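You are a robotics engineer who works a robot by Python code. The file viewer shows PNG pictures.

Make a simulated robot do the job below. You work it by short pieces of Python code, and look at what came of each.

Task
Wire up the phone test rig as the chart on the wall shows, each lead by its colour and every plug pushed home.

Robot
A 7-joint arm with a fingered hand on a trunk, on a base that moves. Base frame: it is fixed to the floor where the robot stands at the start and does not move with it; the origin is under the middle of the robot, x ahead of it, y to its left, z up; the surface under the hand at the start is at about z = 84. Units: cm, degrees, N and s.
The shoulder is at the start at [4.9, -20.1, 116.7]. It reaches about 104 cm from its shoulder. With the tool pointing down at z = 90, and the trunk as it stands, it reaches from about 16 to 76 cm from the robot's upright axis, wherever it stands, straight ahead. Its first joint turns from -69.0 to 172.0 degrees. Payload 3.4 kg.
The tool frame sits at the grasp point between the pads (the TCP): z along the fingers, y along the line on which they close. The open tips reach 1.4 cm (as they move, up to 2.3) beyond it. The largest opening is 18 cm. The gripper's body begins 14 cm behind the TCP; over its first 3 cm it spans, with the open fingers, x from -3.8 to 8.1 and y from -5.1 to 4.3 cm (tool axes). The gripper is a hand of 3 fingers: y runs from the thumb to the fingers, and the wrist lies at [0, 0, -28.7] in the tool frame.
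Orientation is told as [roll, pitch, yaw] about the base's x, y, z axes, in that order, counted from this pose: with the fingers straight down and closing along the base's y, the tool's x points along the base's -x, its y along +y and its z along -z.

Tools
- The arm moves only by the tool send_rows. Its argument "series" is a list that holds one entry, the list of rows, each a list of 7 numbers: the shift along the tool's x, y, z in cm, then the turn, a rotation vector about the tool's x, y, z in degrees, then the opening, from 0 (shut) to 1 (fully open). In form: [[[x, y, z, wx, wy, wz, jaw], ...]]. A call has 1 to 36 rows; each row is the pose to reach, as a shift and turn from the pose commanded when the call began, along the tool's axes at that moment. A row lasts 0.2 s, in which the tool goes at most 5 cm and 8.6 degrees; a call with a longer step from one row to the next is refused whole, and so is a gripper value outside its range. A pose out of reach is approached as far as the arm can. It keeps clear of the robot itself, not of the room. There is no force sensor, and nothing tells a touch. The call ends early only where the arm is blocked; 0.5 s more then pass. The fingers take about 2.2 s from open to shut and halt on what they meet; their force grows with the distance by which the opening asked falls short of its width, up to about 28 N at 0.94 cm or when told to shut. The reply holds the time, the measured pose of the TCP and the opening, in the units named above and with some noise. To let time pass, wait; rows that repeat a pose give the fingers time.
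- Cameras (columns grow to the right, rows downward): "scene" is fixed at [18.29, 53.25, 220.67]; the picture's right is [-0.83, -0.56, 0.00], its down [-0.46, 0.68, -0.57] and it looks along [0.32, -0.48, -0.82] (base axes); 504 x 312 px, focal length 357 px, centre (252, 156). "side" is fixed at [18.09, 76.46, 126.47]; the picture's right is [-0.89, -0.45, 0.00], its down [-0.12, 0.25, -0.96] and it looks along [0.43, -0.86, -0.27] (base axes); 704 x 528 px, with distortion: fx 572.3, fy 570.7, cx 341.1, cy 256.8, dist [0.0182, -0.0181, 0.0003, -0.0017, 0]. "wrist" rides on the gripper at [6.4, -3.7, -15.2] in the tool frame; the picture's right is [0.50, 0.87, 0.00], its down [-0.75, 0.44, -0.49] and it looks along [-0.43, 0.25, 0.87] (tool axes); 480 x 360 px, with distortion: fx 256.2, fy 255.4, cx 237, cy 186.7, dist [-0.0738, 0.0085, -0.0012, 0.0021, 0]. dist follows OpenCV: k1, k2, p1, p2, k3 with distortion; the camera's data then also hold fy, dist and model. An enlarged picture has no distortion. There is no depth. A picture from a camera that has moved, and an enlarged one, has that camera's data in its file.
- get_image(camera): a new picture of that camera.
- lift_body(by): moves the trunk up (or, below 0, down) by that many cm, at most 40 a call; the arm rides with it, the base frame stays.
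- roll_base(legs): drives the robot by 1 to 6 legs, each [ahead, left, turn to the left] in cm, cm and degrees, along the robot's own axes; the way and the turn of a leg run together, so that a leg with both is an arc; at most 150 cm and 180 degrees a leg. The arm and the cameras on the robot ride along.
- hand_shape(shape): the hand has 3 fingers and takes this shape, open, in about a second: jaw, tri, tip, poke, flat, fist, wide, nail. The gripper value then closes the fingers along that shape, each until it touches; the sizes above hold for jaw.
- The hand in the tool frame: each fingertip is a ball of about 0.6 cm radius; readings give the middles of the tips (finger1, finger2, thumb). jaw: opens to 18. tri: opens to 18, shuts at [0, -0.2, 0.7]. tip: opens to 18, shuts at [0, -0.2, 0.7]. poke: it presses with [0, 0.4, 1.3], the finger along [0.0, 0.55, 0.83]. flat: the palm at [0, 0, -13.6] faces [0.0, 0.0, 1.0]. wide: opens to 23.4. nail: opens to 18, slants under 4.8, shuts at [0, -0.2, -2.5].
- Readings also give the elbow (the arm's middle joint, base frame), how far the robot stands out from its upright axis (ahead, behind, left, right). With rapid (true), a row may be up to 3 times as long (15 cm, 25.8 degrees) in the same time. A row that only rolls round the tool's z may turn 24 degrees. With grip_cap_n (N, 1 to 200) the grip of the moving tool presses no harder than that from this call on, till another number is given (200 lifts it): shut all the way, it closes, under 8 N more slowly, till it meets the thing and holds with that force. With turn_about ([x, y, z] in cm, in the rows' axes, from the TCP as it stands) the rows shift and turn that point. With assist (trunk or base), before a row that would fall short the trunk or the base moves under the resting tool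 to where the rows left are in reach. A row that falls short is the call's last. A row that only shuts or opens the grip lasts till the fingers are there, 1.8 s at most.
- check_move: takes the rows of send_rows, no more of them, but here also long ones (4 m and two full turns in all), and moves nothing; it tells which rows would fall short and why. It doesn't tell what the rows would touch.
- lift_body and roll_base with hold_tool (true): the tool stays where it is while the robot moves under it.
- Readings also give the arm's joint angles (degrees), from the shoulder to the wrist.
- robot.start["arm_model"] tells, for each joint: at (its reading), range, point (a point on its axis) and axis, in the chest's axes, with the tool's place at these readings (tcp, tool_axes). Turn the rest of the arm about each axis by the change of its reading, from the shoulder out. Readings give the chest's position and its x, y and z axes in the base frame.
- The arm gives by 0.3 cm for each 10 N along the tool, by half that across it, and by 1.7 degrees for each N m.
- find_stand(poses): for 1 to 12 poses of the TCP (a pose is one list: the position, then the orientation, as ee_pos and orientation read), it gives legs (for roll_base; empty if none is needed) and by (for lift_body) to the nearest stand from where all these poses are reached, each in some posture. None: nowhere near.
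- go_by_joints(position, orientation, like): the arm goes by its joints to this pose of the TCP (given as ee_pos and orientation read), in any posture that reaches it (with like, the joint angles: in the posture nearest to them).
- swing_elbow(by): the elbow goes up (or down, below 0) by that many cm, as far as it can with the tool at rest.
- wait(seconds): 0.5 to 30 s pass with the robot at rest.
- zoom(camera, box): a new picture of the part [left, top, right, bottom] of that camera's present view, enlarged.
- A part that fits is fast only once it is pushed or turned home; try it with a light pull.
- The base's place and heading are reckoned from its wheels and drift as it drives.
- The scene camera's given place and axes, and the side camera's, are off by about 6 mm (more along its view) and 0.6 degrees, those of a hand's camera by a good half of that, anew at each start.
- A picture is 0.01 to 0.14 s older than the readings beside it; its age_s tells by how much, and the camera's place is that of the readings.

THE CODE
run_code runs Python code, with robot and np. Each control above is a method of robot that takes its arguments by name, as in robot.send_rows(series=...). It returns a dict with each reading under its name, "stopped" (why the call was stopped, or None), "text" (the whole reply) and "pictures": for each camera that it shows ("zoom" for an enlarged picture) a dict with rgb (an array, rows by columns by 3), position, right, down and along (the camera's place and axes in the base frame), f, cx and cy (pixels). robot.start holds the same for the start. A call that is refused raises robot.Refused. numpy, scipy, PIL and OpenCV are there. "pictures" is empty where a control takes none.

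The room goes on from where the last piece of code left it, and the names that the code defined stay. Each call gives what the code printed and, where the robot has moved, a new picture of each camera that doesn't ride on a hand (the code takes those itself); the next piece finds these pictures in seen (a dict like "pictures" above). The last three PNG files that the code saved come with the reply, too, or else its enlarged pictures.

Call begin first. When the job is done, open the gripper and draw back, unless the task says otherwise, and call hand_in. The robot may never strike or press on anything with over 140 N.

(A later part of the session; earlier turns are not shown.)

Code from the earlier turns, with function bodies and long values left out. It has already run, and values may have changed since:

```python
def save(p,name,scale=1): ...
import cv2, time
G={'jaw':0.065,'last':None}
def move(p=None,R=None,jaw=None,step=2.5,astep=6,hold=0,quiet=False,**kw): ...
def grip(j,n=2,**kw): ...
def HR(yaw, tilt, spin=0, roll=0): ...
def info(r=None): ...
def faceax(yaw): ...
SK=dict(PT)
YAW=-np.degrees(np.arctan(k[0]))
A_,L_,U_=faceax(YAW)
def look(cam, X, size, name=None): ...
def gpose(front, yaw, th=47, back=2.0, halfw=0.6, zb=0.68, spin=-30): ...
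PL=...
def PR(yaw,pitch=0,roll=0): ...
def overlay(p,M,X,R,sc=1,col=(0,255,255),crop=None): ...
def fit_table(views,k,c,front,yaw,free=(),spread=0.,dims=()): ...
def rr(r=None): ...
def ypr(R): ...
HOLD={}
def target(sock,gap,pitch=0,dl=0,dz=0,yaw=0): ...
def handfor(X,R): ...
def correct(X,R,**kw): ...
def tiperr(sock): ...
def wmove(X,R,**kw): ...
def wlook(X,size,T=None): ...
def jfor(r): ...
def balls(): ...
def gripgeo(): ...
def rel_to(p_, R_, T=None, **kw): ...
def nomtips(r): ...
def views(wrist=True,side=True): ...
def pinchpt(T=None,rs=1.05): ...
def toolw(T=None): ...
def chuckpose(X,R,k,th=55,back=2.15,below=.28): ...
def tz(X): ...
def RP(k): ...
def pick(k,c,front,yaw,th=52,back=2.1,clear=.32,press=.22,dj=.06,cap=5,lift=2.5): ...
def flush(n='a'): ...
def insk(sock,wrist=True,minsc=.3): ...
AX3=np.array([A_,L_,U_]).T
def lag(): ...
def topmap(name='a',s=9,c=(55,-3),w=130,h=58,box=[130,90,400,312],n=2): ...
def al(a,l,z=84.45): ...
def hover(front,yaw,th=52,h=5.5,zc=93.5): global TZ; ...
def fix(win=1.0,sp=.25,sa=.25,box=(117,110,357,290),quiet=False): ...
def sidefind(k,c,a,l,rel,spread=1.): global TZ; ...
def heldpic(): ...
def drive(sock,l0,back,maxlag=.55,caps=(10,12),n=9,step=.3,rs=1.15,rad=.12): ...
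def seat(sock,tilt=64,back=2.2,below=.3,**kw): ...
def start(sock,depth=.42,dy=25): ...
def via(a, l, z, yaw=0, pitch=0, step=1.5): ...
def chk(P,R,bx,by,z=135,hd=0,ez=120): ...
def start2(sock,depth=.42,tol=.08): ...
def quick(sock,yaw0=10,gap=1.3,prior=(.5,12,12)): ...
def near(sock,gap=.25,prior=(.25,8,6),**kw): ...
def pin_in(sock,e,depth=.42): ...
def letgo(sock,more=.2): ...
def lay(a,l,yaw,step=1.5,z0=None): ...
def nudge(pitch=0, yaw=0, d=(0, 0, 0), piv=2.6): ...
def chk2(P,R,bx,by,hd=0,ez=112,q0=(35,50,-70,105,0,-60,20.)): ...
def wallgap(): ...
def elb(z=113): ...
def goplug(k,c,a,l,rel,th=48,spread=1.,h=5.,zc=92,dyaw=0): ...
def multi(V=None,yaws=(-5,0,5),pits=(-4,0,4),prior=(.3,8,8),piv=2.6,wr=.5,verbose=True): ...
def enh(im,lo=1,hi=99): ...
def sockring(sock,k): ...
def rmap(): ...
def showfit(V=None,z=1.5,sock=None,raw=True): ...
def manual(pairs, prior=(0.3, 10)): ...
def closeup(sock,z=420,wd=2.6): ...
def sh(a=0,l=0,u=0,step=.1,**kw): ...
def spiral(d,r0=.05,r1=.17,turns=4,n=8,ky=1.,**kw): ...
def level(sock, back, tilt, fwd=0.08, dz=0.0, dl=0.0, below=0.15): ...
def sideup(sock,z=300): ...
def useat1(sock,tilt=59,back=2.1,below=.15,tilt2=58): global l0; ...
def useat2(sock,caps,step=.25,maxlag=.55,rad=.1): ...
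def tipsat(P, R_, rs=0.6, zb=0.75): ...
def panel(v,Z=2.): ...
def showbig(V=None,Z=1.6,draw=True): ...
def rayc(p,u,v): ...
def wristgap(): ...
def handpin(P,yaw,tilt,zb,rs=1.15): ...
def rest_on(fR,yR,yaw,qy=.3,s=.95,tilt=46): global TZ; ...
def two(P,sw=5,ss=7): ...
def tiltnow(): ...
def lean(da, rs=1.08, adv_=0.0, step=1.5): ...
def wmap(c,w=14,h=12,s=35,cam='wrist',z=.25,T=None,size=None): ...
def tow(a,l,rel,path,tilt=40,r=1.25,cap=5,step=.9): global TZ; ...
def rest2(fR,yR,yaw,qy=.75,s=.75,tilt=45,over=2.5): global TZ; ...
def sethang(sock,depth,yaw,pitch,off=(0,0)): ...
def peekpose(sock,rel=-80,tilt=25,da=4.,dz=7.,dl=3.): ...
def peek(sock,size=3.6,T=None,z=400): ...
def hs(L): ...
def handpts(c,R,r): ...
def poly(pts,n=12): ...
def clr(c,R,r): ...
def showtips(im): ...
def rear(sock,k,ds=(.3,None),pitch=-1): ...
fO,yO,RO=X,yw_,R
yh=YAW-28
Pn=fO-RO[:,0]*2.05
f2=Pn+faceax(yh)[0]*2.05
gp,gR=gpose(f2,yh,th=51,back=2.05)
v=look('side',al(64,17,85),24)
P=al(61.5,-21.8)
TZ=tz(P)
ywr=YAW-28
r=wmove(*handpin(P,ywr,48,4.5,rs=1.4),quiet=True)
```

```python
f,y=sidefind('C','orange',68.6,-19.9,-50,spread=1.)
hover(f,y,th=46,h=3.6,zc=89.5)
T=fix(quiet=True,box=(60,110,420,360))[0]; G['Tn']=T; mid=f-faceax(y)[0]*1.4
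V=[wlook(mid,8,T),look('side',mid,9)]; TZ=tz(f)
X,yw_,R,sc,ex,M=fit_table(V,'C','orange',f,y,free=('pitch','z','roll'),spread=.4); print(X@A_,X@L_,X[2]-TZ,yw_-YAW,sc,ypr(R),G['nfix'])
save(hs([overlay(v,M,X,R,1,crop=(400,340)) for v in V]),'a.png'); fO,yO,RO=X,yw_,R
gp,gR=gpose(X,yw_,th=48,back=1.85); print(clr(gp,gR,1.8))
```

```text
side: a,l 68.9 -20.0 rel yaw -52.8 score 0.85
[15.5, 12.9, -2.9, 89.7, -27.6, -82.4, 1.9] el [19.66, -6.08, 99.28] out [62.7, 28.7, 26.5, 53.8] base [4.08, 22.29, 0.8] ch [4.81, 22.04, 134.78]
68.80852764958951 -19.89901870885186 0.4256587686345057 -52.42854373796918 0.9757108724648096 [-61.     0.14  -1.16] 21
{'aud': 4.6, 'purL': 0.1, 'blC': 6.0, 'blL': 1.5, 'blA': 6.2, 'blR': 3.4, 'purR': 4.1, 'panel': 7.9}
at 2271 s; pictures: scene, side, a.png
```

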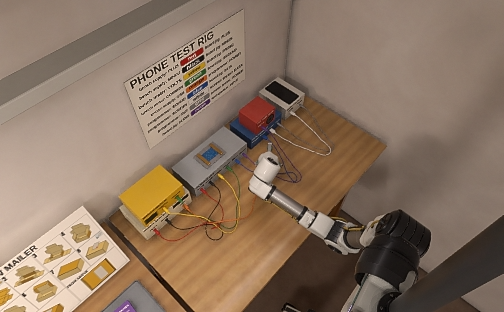

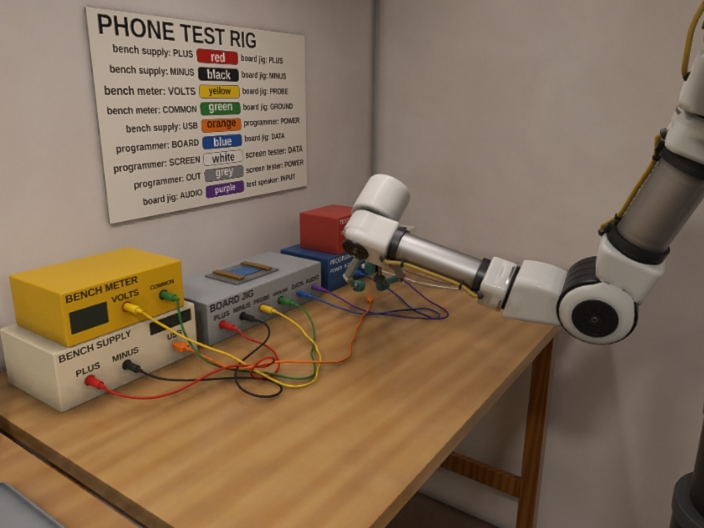

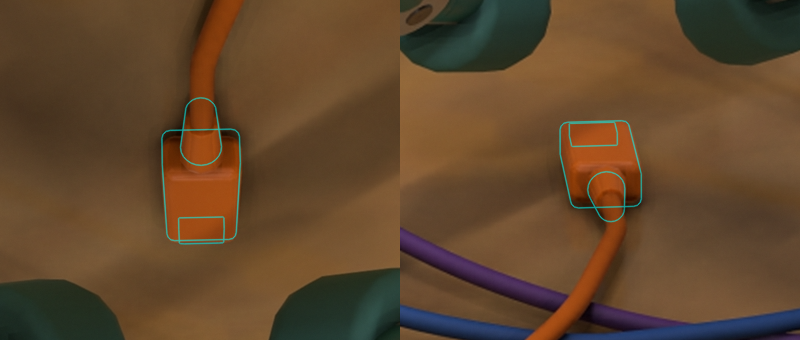

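```python
f=fO.copy(); f[2]=TZ+.375; G['pics']=[]
pick('C','orange',f,yO,th=50,back=1.9,press=.3,dj=.1,cap=5,lift=1.5)
ywr=YAW-31; P=al(60.9,-21.4); TZ=tz(P); G['Tn']=G['T']
wmove(*handpin(P-faceax(ywr)[0]*.8,ywr,50,2.8,rs=1.36),step=2,quiet=True)
wmove(*handpin(P,ywr,50,1.55,rs=1.36),step=.6,quiet=True); print('over',rr(),balls(),np.array(G['last']['ee_pos'])-G['p'])
save(cv2.resize(two(P+[0,0,.7],7,9),None,fx=1.5,fy=1.5),'b.png')
```

```text
centre 0.02 axial -0.23 yaw 0.2 sc 0.92; ez 0.02 down [-0.07 -0.01  0.29] [0.64 2.65 0.61] [1.73 1.84 1.67]
closed [1.38 0.65 1.17] lifted [1.32 0.69 1.35]
over [1.42 1.07 1.35] [1.5  2.77 1.48] [ 0.06  0.05 -0.09]
at 2284 s; pictures: scene, side, a.png, b.png
```

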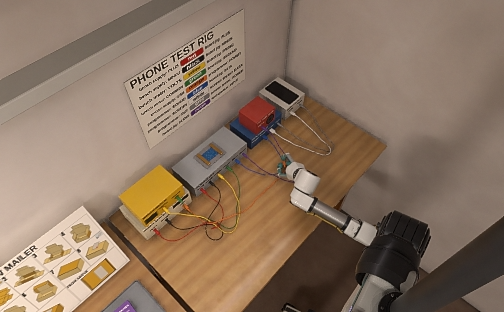

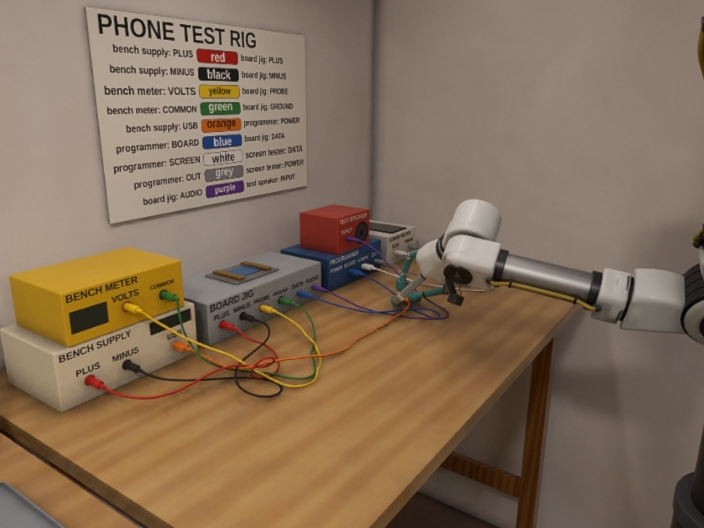

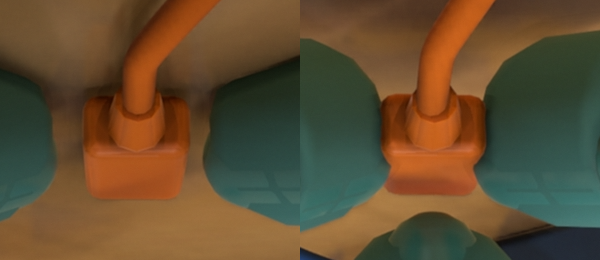

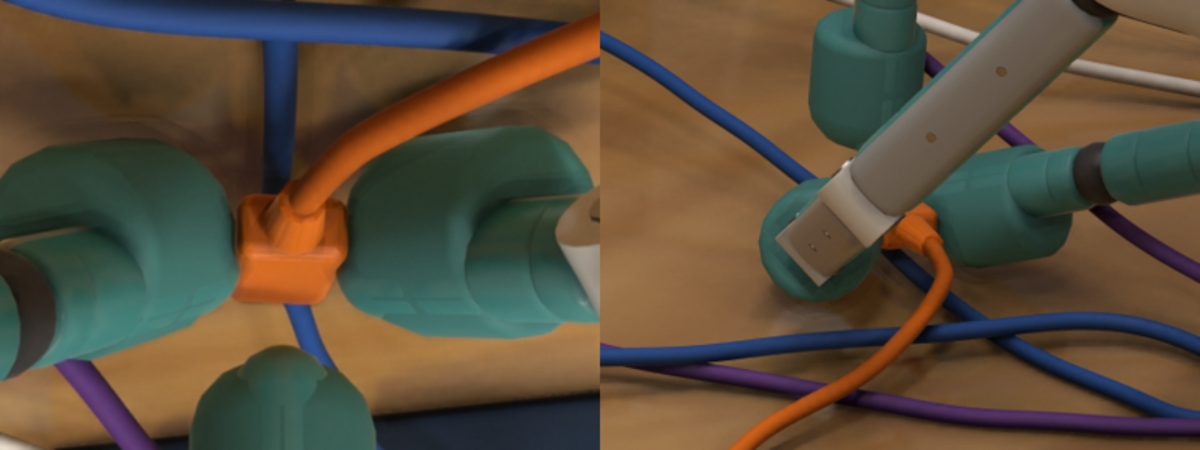

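```python
P=P-faceax(ywr)[1]*.1
wmove(*handpin(P,ywr,50,1.0,rs=1.36),step=.3,quiet=True); print(rr(),balls()); i0=two(P+[0,0,.6],6,9)
wmove(*handpin(P,ywr,50,.3,rs=1.36),step=.12,hold=3,quiet=True); print(rr(),balls(),np.array(G['last']['ee_pos'])-G['p']); i1=two(P+[0,0,.6],6,9)
save(np.vstack([i0,i1]),'b.png')
```

```text
[1.32 1.   1.35] [0.93 2.22 0.96]
[1.34 0.9  1.1 ] [0.59 1.71 0.59] [-0.02  0.06  0.2 ]
at 2290 s; pictures: scene, side, b.png
```

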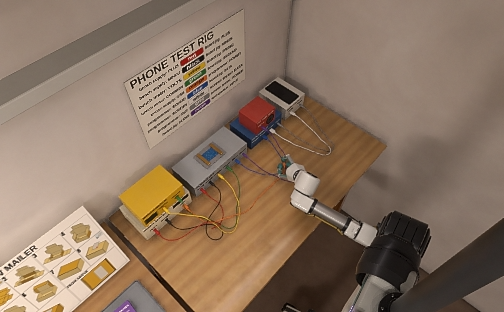

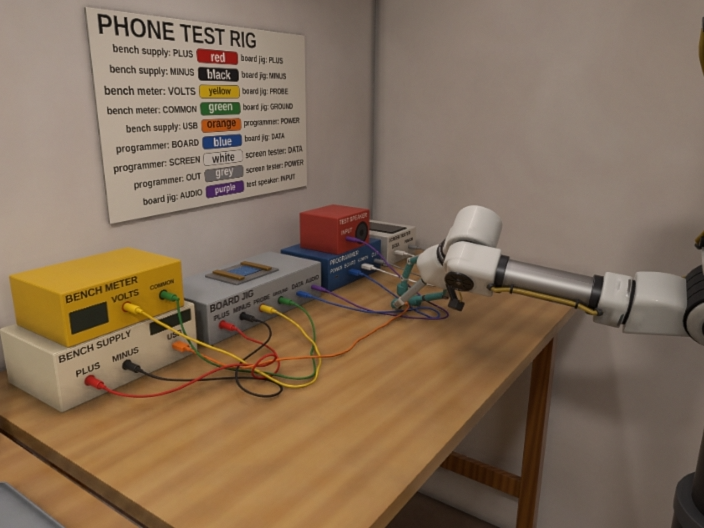

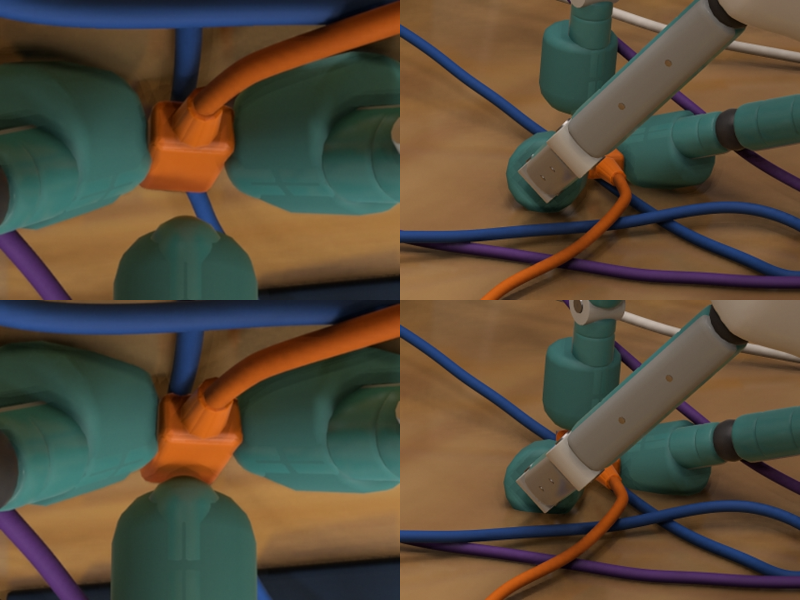

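```python
wmove(*handpin(P,ywr,50,1.2,rs=1.36),step=.25,quiet=True); wmove(*handpin(P+A_*1+L_*1,ywr,50,3.2,rs=1.36),step=.8,quiet=True); print(rr())
Rp=PR(ywr-6,-3,3); X=P+A_*1+L_*1; X[2]=TZ+3.2+.12; X=X+Rp[:,0]*1.7
p_,R_=handpin(P+A_*1+L_*1,ywr,50,3.2,rs=1.36); HOLD.update(k='C',c='orange',X=R_.T@(X-p_),R=R_.T@Rp)
via(68,-17.5,88,yaw=-25,step=2.5)
via(73.5,-18.5,87.6,yaw=-12,step=2.5)
G['wide']=False
move(*handfor(*target('pPOWER',.9,dl=.1,dz=.05,pitch=3,yaw=-4)),step=1.5,astep=5,quiet=True); G['V']=views(); gripgeo()
print(tiperr('pPOWER'),G['nfix'],tiltnow())
save(showfit(sock='pPOWER'),'b.png')
```

```text
[1.38 0.9  1.19]
via 68 -17.5 88 [1.38 0.9  1.19]
via 73.5 -18.5 87.6 [1.38 0.9  1.19]
  pinch 1.60 behind, -0.11 above axis; top tip 0.74 behind, 1.14 above; lean 52.6
  tip depth,left,up [-0.89  0.26  0.13] r [1.38 0.9  1.19]
[-0.89  0.26  0.13] 12 55.73699070003278
at 2297 s; pictures: scene, side, b.png
```

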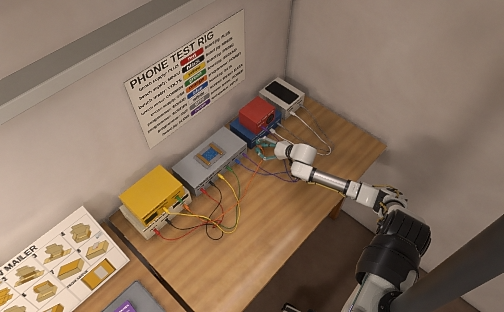

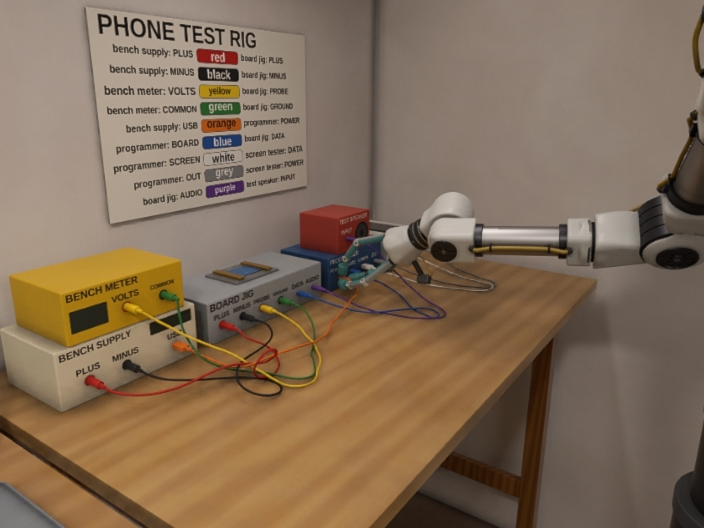

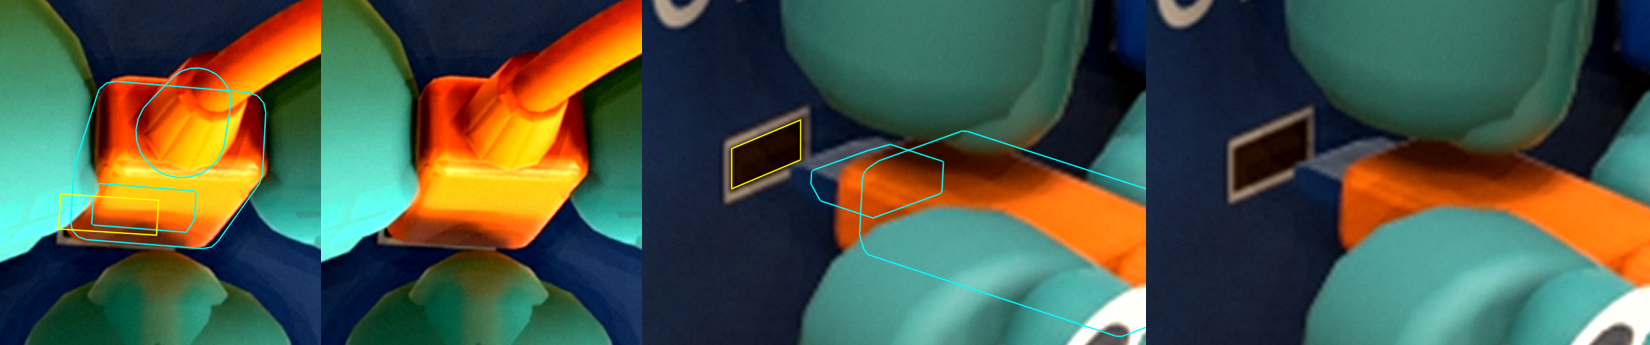

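```python
HOLD['R']=HOLD['R']@PR(0,0,-2); nudge(pitch=1.8,yaw=-1.1,d=(.22,0,-.1)); gripgeo()
correct(*target('pPOWER',.22,dl=.08,dz=.06,pitch=4,yaw=-3),astep=4)
G['V']=views(); print(tiperr('pPOWER'),G['nfix'],tiltnow())
save(showfit(sock='pPOWER'),'b.png')
```

```text
pinch 1.82 behind, -0.05 above axis; top tip 0.93 behind, 1.18 above; lean 50.7
  tip depth,left,up [-0.18  0.09 -0.02] r [1.38 0.9  1.19]
[-0.18  0.09 -0.02] 13 54.89996377019683
at 2298 s; pictures: scene, side, b.png
```

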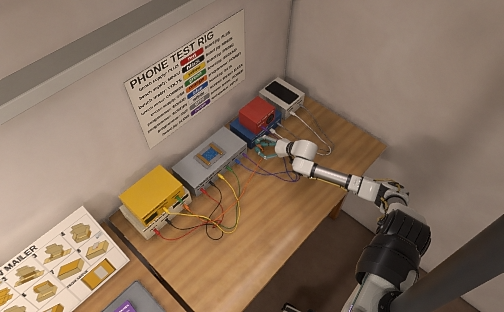

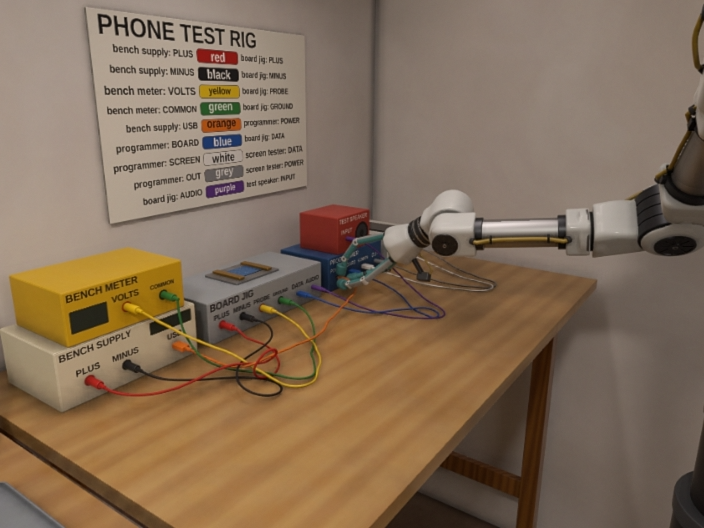

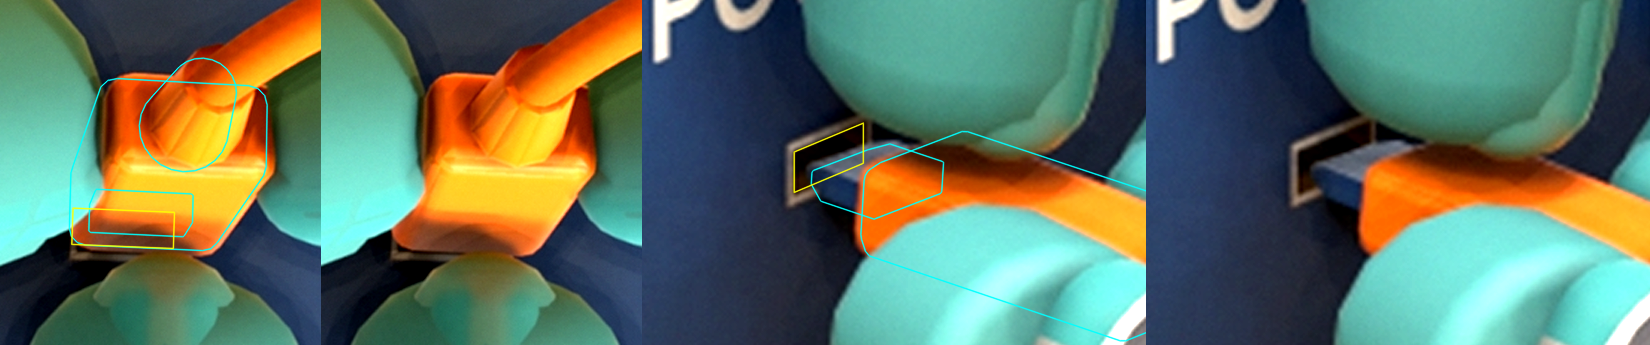

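```python
nudge(pitch=1.2,d=(.03,.03,-.03))
sh(.08,-.01,.04)
spiral(.17,r0=.02,r1=.06,turns=1)
lean(5,rs=1.33,step=2.5)
G['log']=[]; g=insk('pPOWER')
X,R=G['plug']; c,Rh=toolw(G['Tn']); print([((p-X)@R).round(2) for p in nomtips(1.33)@Rh.T+c],rr(),tiltnow())
G['log'].append(closeup('pPOWER',300,wd=4.5)); flush()
```

```text
pPOWER gap 0.74 (depth -0.08) yaw -5.3 pitch 4.9 roll -0.7 off [0.03 0.03] [0.55, 0.34] [0.64, 0.33]
[array([-2.01,  1.08,  0.02]), array([-0.69,  0.15,  1.66]), array([-1.63, -1.19,  0.04])] [1.38 0.9  1.19] 59.89442203016108
at 2301 s; pictures: scene, side, a.png
```

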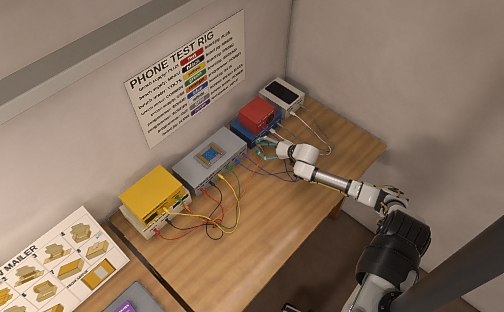

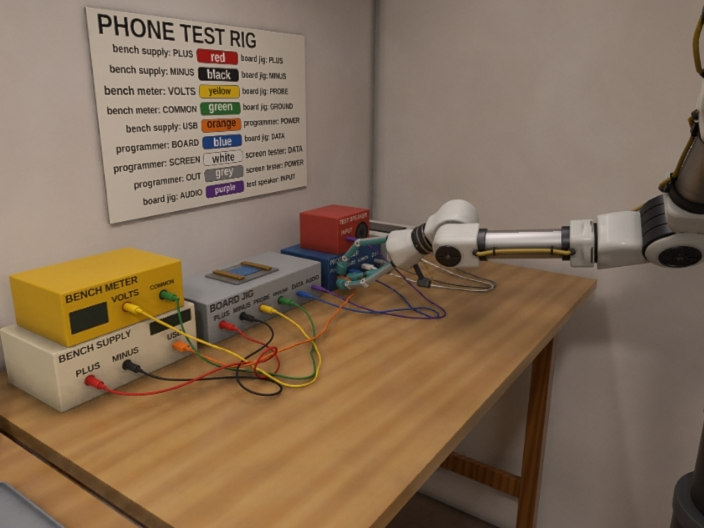

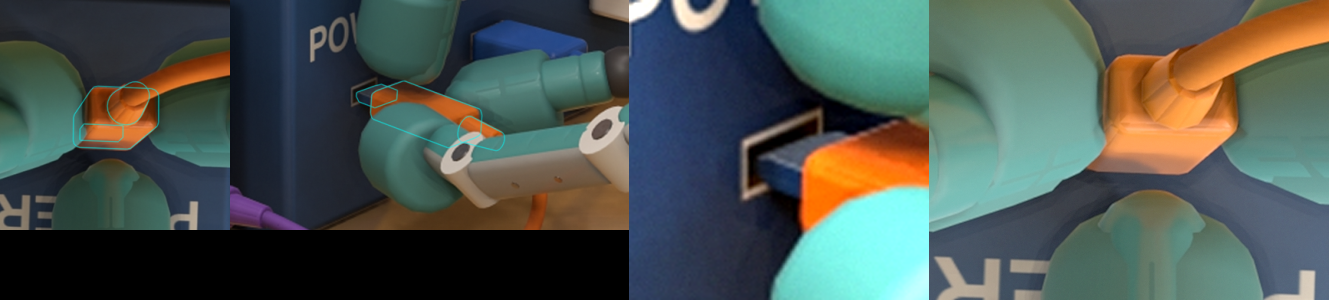

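```python
sh(.08,-.15,0)
grip(0.,3,grip_cap_n=6); print(rr()); G['log']=[closeup('pPOWER',260,wd=4.5)]; l0=lag()
lg=useat2('pPOWER',(9,),step=.22,rad=.07); G['log']=G['log'][:1]+[closeup('pPOWER',260,wd=4.5),rear('pPOWER','C',(0,.25),pitch=2)]; flush(); print((pinchpt(rs=1.15)-SK['pPOWER'])@AX3)
```

```text
[1.32 0.39 0.99]
[-0.1  -0.01  0.07] [1.32 0.25 0.93]
[-2.33  0.05 -0.02]
at 2305 s; pictures: scene, side, a.png
```

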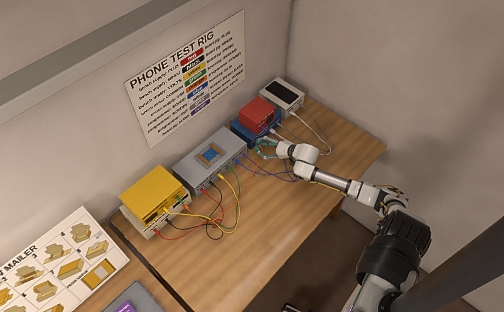

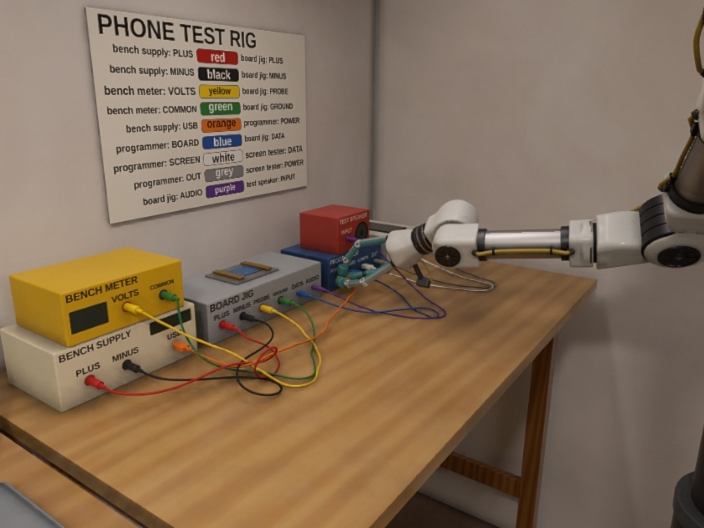

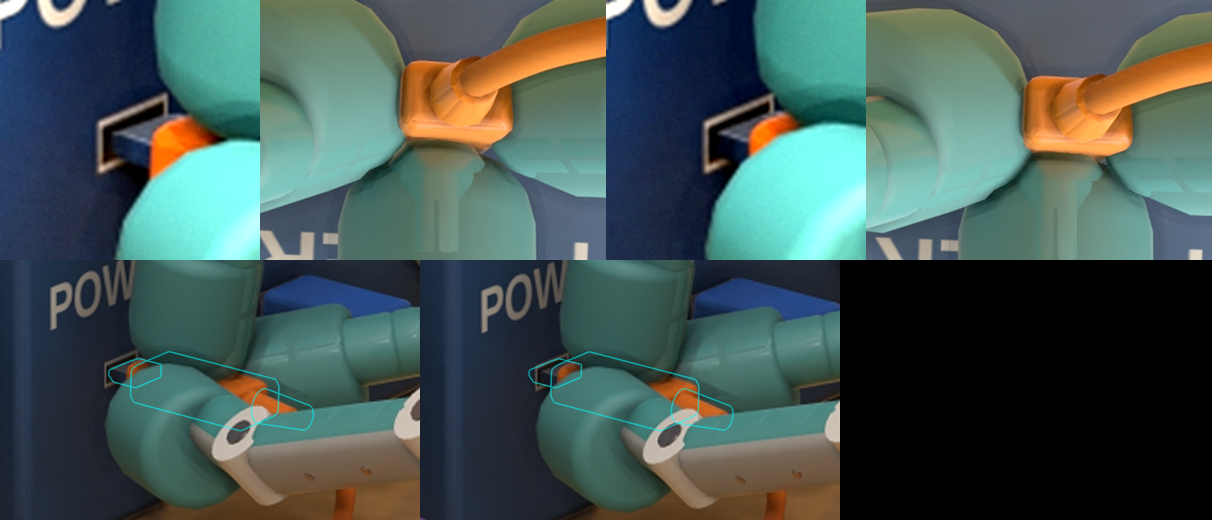

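```python
sh(0,-.03,-.09)
lg=useat2('pPOWER',(11,),step=.24,rad=.07); G['log']=[closeup('pPOWER',260,wd=4.5),rear('pPOWER','C',(.1,.35),pitch=0)]; flush(); print((pinchpt(rs=1.15)-SK['pPOWER'])@AX3)
```

```text
[-0.24 -0.03  0.08] [1.32 0.23 0.89]
[-2.24  0.01 -0.1 ]
at 2307 s; pictures: scene, side, a.png
```

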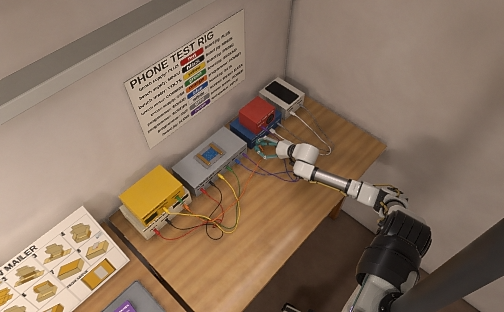

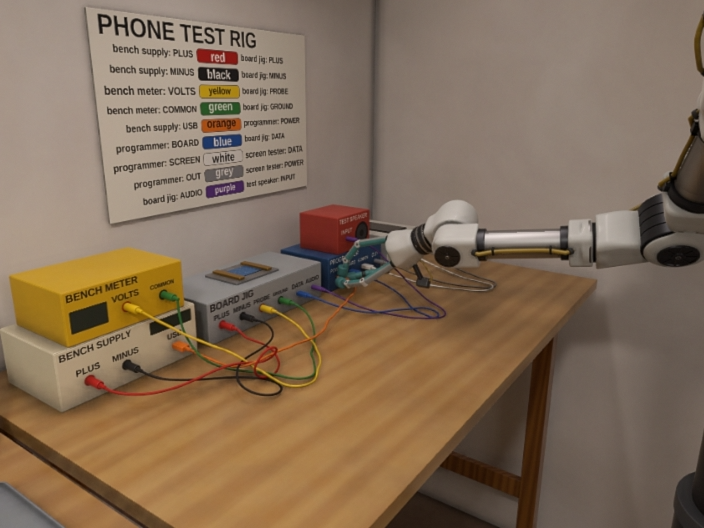

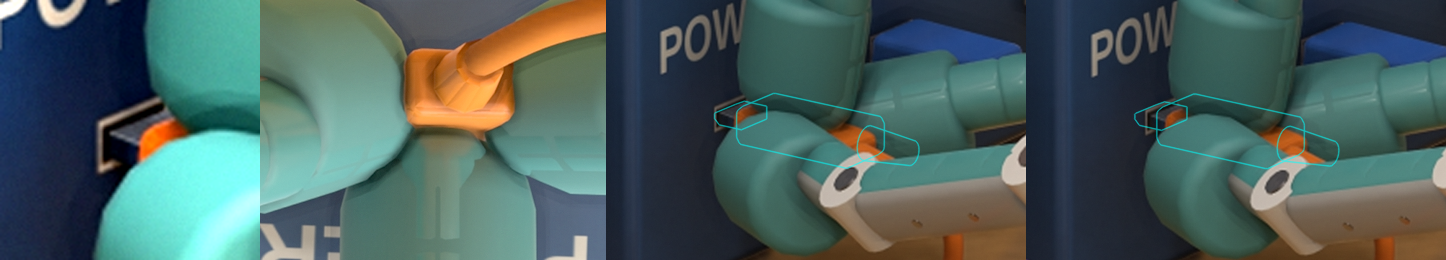

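```python
grip(jfor(1.85),grip_cap_n=200); sh(-.2,0,0,step=.2); G['log']=[]; g=insk('pPOWER')
X,R=G['plug']; c,Rh=toolw(G['Tn']); print([((p-X)@R).round(2) for p in nomtips(1.85)@Rh.T+c],rr(),tiltnow())
G['log'].append(closeup('pPOWER',300,wd=5)); flush()
```

```text
pPOWER gap 0.60 (depth 0.06) yaw -6.1 pitch 11.8 roll 0.4 off [0.01 0.02] [1.04, 0.54] [1.06, 0.53]
[array([-2.01,  1.25,  0.01]), array([0.1 , 0.02, 2.09]), array([-1.44, -1.91,  0.03])] [1.89 1.94 1.92] 59.89442203016108
at 2309 s; pictures: scene, side, a.png
```

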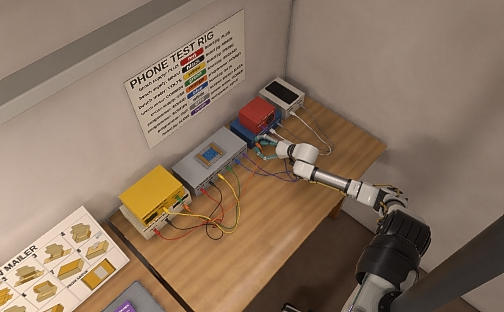

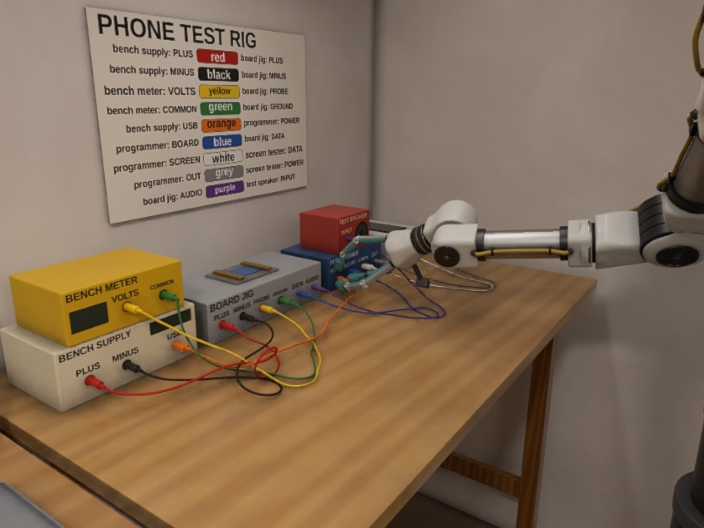

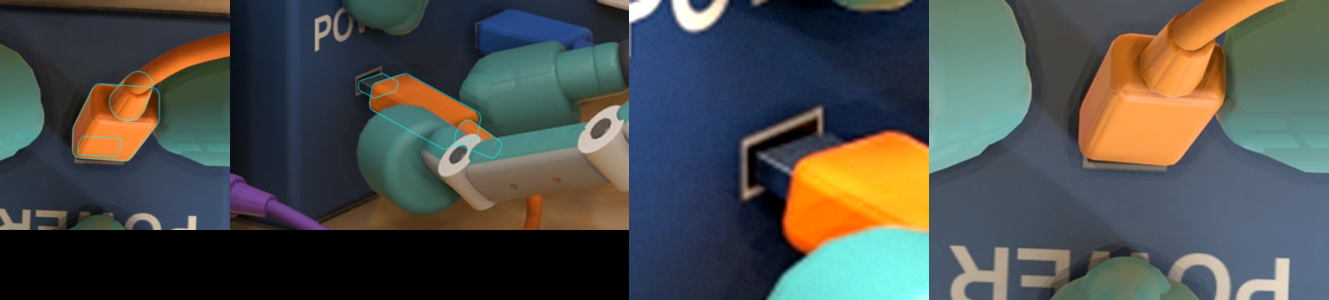

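```python
Ra=PR(YAW-9,20); Xa=SK['pPOWER']+L_*.03+U_*.02+Ra[:,0]*(.05-.66)
p_,R_=chuckpose(Xa,Ra,'C',th=60-20,back=2.1,below=.3); Rn=HR(YAW-7,60,-30); p_=p_+.7*R_[:,2]-.7*Rn[:,2]-L_*.22
print([((p-Xa)@Ra).round(2) for p in nomtips(1.85)@Rn.T+p_],clr(p_,Rn,1.85),(p_-c)@AX3)
rel_to(p_,Rn,step=.2,astep=2); G['log']=[]; g=insk('pPOWER')
X,R=G['plug']; c,Rh=toolw(G['Tn'])
for r_ in(1.85,1.25): print(r_,[((p-X)@R).round(2) for p in nomtips(r_)@Rh.T+c])
G['log'].append(closeup('pPOWER',300,wd=5.5)); flush()
```

```text
[array([-2.31,  1.37, -0.45]), array([-0.13, -0.18,  1.32]), array([-2.2 , -1.83, -0.49])] {'aud': 3.2, 'purL': 2.4, 'blC': 7.5, 'blL': 1.1, 'blA': 1.6, 'blR': 0.9, 'purR': -0.2, 'panel': -0.1} [-0.24  0.25 -0.96]
pPOWER gap 0.58 (depth 0.08) yaw -11.4 pitch 23.0 roll 2.5 off [ 0.02 -0.  ] [1.61, 0.86] [1.87, 1.06]
1.85 [array([-2.52,  1.23, -0.37]), array([-0.21, -0.19,  1.33]), array([-2.3 , -1.96, -0.33])]
1.25 [array([-2.25,  0.73, -0.18]), array([-0.68, -0.22,  0.96]), array([-2.1 , -1.43, -0.15])]
at 2311 s; pictures: scene, side, a.png
```

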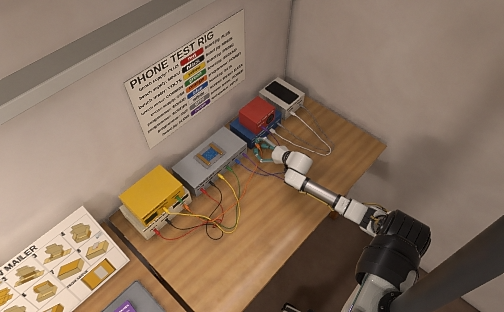

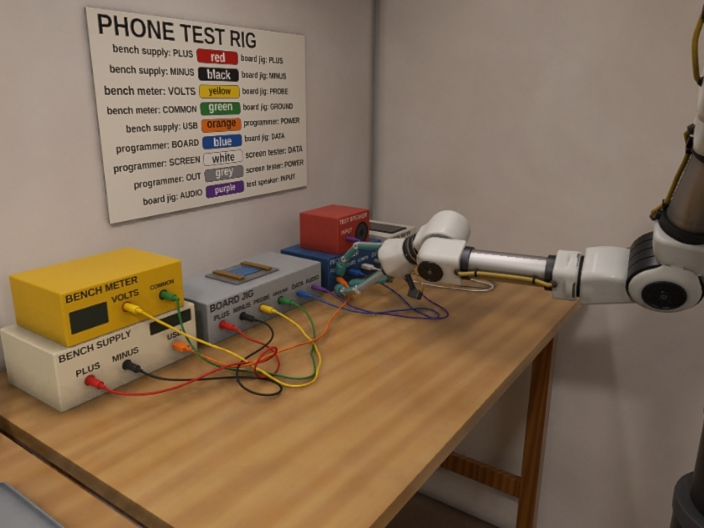

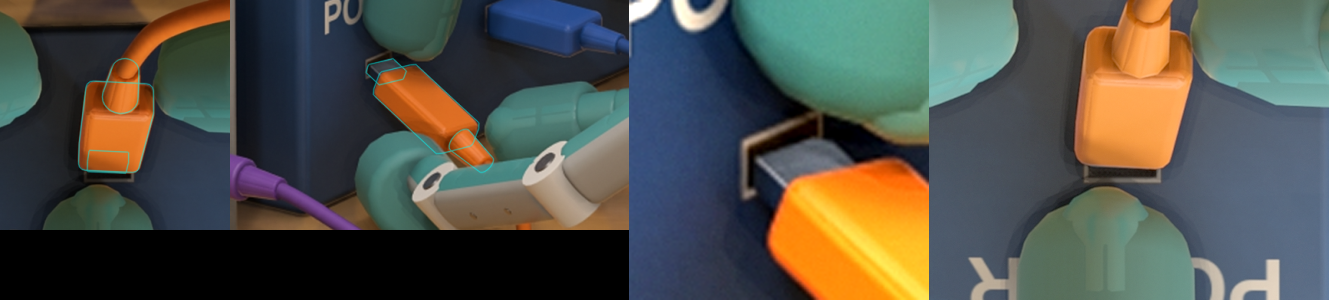

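```python
import inspect
print(PL['C'])
G['log']=[closeup('pPOWER',420,wd=5)]
flush()
```

```text
{'w': 1.26, 'h': 0.75, 'pin': 0.66, 'pw': 0.83, 'ph': 0.26, 'L': 2.6}
at 2311 s; pictures: a.png
```

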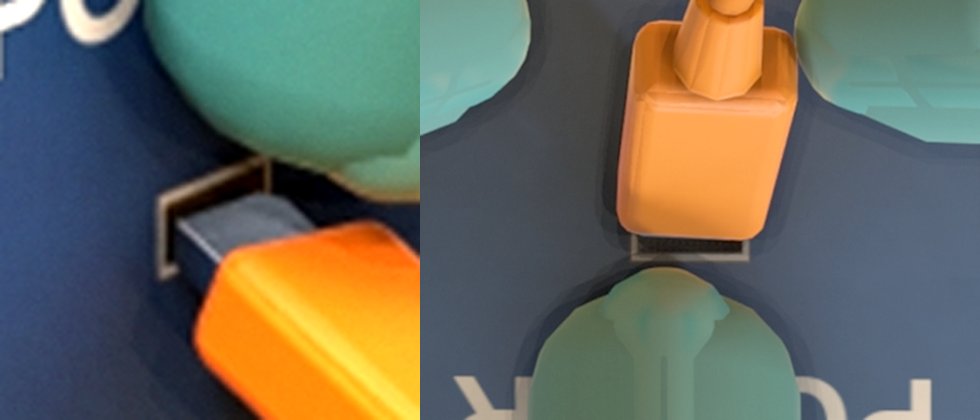

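```python
G['log']=[]
print(rr(),G['jaw'])
sh(.1,0,0)
grip(jfor(1.55),2,grip_cap_n=5); print(rr()); G['log'].append(closeup('pPOWER',300,wd=5))
grip(jfor(1.24),3,grip_cap_n=5); print(rr()); G['log'].append(closeup('pPOWER',300,wd=5))
insk('pPOWER')
X,R=G['plug']; c,Rh=toolw(G['Tn']); t=np.array(G['last']['fingertips']); print(((c+t@Rh.T)-X)@R)
flush()
```

```text
[1.83 1.94 1.92] 0.1388888888888889
[1.39 1.27 1.4 ]
[1.39 1.11 1.27]
pPOWER gap 0.63 (depth 0.03) yaw -5.0 pitch 17.1 roll -1.7 off [-0.    0.01] [0.69, 0.3] [1.5, 0.86]
[[-1.98  1.26 -0.34]
 [-0.77 -0.02  0.86]
 [-2.01 -1.08 -0.42]]
at 2313 s; pictures: scene, side, a.png
```

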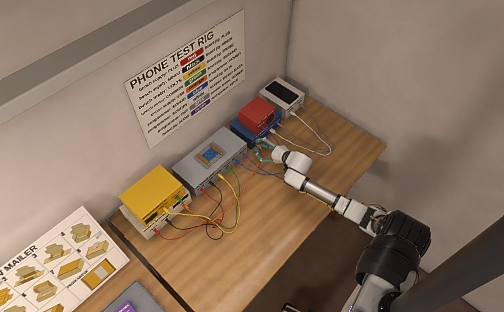

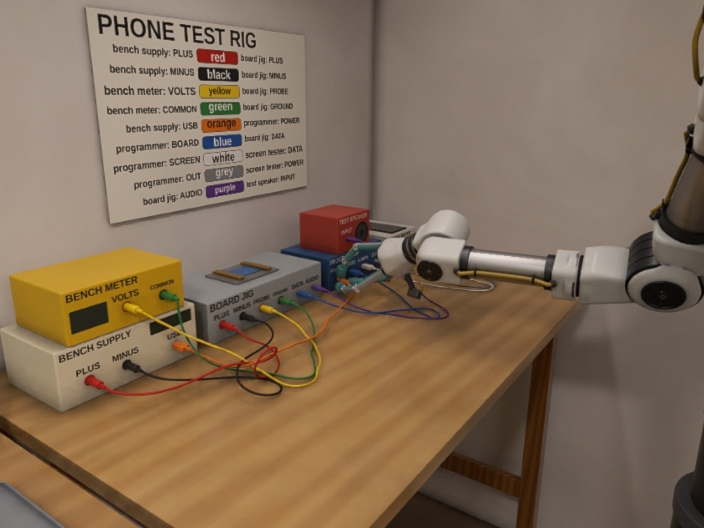

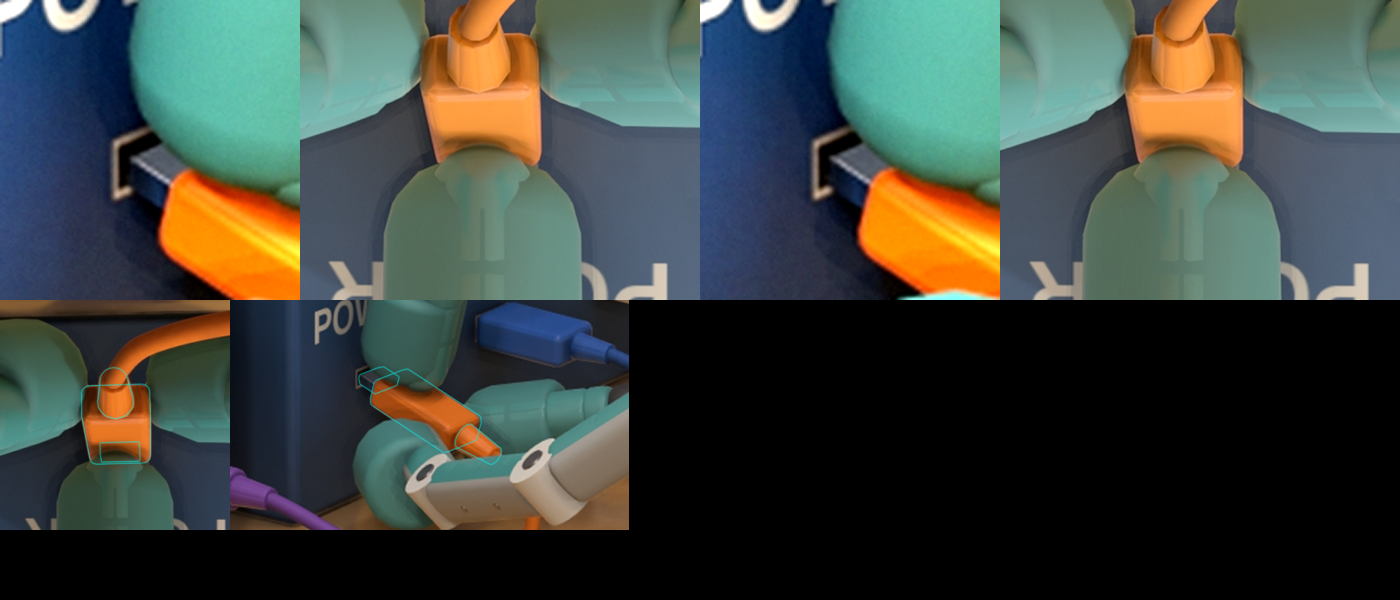

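```python
print(tiltnow())
def levpose(sock,back,tilt,depth,below):
    X,R=G['plug']; k=HOLD['k']; P0=X-R[:,0]*back-R[:,2]*below
    c,Rh=toolw(G['Tn']); loc=Rh.T@(P0-c); R1=HR(YAW,tilt,-30)
    P1=SK[sock]+A_*(depth-PL[k]['pin']-back)-U_*below
    return P1-R1@loc,R1
for t in (43,48,52,58):
    for d in (.1,.35,.66):
        c,R=levpose('pPOWER',2.0,t,d,.38); print(t,d,clr(c,R,1.3))
```

```text
60.13702691155445
43 0.1 {'aud': 4.1, 'purL': 4.2, 'blC': 8.8, 'blL': 7.2, 'blA': 1.2, 'blR': 1.3, 'purR': -1.0, 'panel': -0.3}
43 0.35 {'aud': 4.0, 'purL': 4.2, 'blC': 8.7, 'blL': 7.3, 'blA': 1.0, 'blR': 1.3, 'purR': -0.8, 'panel': -0.5}
43 0.66 {'aud': 3.9, 'purL': 4.2, 'blC': 8.7, 'blL': 7.4, 'blA': 0.9, 'blR': 1.3, 'purR': -0.9, 'panel': -0.8}
48 0.1 {'aud': 4.1, 'purL': 4.2, 'blC': 8.8, 'blL': 5.8, 'blA': 1.2, 'blR': 1.2, 'purR': -0.8, 'panel': -0.1}
48 0.35 {'aud': 4.0, 'purL': 4.2, 'blC': 8.7, 'blL': 5.8, 'blA': 1.0, 'blR': 1.2, 'purR': -0.9, 'panel': -0.3}
48 0.66 {'aud': 3.9, 'purL': 4.1, 'blC': 8.6, 'blL': 5.9, 'blA': 0.8, 'blR': 1.2, 'purR': -1.0, 'panel': -0.7}
52 0.1 {'aud': 4.1, 'purL': 4.1, 'blC': 8.8, 'blL': 4.6, 'blA': 1.2, 'blR': 1.1, 'purR': -0.9, 'panel': 0.0}
52 0.35 {'aud': 4.0, 'purL': 4.1, 'blC': 8.7, 'blL': 4.6, 'blA': 1.0, 'blR': 1.1, 'purR': -1.0, 'panel': -0.2}
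52 0.66 {'aud': 3.9, 'purL': 4.1, 'blC': 8.6, 'blL': 4.7, 'blA': 0.8, 'blR': 1.1, 'purR': -0.8, 'panel': -0.5}
58 0.1 {'aud': 4.1, 'purL': 4.0, 'blC': 8.8, 'blL': 2.8, 'blA': 1.2, 'blR': 1.0, 'purR': -0.7, 'panel': 0.3}
58 0.35 {'aud': 4.0, 'purL': 4.0, 'blC': 8.7, 'blL': 2.9, 'blA': 1.0, 'blR': 1.0, 'purR': -0.7, 'panel': 0.0}
58 0.66 {'aud': 3.9, 'purL': 4.0, 'blC': 8.6, 'blL': 3.0, 'blA': 0.9, 'blR': 1.0, 'purR': -0.9, 'panel': -0.3}
at 2313 s; pictures: none, as the robot has not moved
```

```python
G['log']=[]
c0,R0=toolw(G['Tn']); c1,R1=levpose('pPOWER',2.0,56,.12,.38); print((c1-c0)@AX3)
cm,Rm=(c0+c1)/2+A_*.02,HR(YAW+.7,58,-30)
rel_to(cm,Rm,step=.2,astep=2); G['log'].append(closeup('pPOWER',300,wd=5)); print(rr())
rel_to(c1,R1,step=.2,astep=2); G['log'].append(closeup('pPOWER',300,wd=5)); print(rr())
insk('pPOWER')
def tipsin():
    X,R=G['plug']; c,Rh=toolw(G['Tn']); t=np.array(G['last']['fingertips']); print((((c+t@Rh.T)-X)@R).round(2).tolist())
tipsin()
flush()
```

```text
[-0.71 -0.03  0.19]
!! stopped in row 16: the arm was blocked; the commanded pose is now the measured one [0.35 0.23 1.38] [  7.49 -19.33 -18.48]
clock: 2316.9
ee_pos: [71.94, -30.84, 88.48]
orientation: [68.3, -44.9, -95.0]
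gripper_width: 1.03
shape: jaw
fingertips: [[0.89, 0.62, 0.81], [-0.9, 0.51, 0.7], [0.03, -1.2, 0.78]]
joint angles: [4.9, 10.4, 14.3, 82.0, -13.7, -15.3, -23.7]
elbow: [13.08, -5.26, 97.34]
joints allow a turn about the tool's z of: [360.0, -260.0]
trunk travel left (down, up): [-45.2, 9.1]
robot x, y, heading: [4.37, 22.7, 1.0]
stands out: [68.8, 28.8, 26.5, 56.7]
chest position: [4.88, 21.83, 134.77]
chest axes: [[0.9999, 0.0123, -0.0067], [-0.0123, 0.9999, 0.0048], [0.0068, -0.0047, 1.0]]
stopped in row 16: the arm was blocked; the commanded pose is now the measured one
Traceback (most recent call last):
  File "code376", line 4, in <module>
    rel_to(cm,Rm,step=.2,astep=2); G['log'].append(closeup('pPOWER',300,wd=5)); print(rr())
    ~~~~~~^^^^^^^^^^^^^^^^^^^^^^^
  File "code38", line 6, in rel_to
    return move(G['p']+Tt@(p_-p0),Tt@R_@R0_.T@Tt.T@G['R'],**{'step':.5,'astep':3,'quiet':True,**kw})
  File "code6", line 34, in move
    print('!!',r['stopped'],e,ea); print(r['text']); sync(); raise RuntimeError('move stopped')
                                                             ^^^^^^^^^^^^^^^^^^^^^^^^^^^^^^^^^^
RuntimeError: move stopped
at 2319 s; pictures: scene, side
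```

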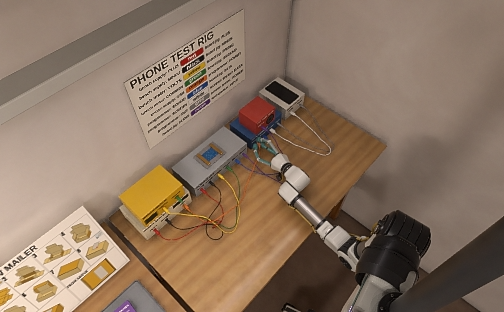

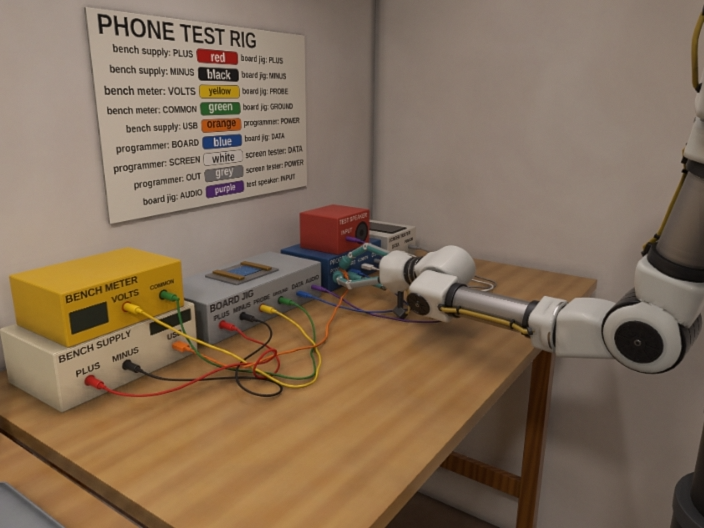

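```python
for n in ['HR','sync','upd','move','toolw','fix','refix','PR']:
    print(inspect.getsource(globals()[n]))
import types
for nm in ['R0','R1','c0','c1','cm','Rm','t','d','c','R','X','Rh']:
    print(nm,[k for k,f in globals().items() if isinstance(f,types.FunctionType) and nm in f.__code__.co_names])
z=robot.zoom(camera='side',box=[290,200,500,358]); 
```

```text
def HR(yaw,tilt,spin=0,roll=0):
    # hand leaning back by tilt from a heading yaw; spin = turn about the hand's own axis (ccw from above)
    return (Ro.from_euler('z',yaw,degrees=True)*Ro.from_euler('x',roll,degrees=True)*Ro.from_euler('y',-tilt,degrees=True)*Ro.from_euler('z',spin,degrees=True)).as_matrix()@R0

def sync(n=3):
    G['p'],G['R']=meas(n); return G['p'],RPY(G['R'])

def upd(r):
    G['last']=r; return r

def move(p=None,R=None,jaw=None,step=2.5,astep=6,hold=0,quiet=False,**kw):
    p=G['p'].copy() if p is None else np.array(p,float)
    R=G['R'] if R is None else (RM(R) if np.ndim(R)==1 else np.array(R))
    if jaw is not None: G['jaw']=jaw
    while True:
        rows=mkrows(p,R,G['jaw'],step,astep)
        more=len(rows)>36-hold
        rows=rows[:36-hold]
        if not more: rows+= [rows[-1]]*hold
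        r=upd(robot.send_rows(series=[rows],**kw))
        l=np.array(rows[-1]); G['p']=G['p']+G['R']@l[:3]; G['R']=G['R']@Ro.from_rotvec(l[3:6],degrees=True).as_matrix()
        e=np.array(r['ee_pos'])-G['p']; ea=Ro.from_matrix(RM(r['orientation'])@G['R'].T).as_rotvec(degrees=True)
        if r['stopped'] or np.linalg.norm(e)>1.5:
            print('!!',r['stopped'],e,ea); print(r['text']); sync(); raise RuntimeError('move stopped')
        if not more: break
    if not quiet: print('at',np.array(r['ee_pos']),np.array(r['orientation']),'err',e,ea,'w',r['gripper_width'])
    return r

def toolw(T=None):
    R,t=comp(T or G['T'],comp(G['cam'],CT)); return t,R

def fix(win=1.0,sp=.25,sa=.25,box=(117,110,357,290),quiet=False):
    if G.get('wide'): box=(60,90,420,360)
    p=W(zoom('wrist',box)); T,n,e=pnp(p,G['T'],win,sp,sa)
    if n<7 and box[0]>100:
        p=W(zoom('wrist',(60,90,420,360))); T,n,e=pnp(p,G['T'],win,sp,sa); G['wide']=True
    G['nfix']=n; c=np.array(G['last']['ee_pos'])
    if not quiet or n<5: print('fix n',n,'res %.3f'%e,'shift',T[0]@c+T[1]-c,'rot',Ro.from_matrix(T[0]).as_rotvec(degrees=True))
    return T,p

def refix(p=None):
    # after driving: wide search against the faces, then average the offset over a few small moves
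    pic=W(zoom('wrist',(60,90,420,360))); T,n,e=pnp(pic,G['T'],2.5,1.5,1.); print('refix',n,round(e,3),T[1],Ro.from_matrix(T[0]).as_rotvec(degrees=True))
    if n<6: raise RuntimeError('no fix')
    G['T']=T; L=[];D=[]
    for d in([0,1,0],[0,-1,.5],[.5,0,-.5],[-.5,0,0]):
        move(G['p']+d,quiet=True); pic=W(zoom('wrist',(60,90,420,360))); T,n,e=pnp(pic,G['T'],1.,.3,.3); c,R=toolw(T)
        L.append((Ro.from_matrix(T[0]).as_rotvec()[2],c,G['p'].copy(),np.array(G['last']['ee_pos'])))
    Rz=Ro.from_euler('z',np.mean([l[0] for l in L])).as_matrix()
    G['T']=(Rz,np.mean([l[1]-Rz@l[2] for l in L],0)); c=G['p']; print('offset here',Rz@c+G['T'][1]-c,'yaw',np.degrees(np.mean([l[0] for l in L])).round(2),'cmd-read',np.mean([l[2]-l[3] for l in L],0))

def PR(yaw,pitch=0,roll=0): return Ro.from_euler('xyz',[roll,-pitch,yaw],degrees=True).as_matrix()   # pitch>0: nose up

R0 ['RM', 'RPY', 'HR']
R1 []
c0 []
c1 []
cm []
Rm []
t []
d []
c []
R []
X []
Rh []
at 2319 s; pictures: 4035_zoom.png
```

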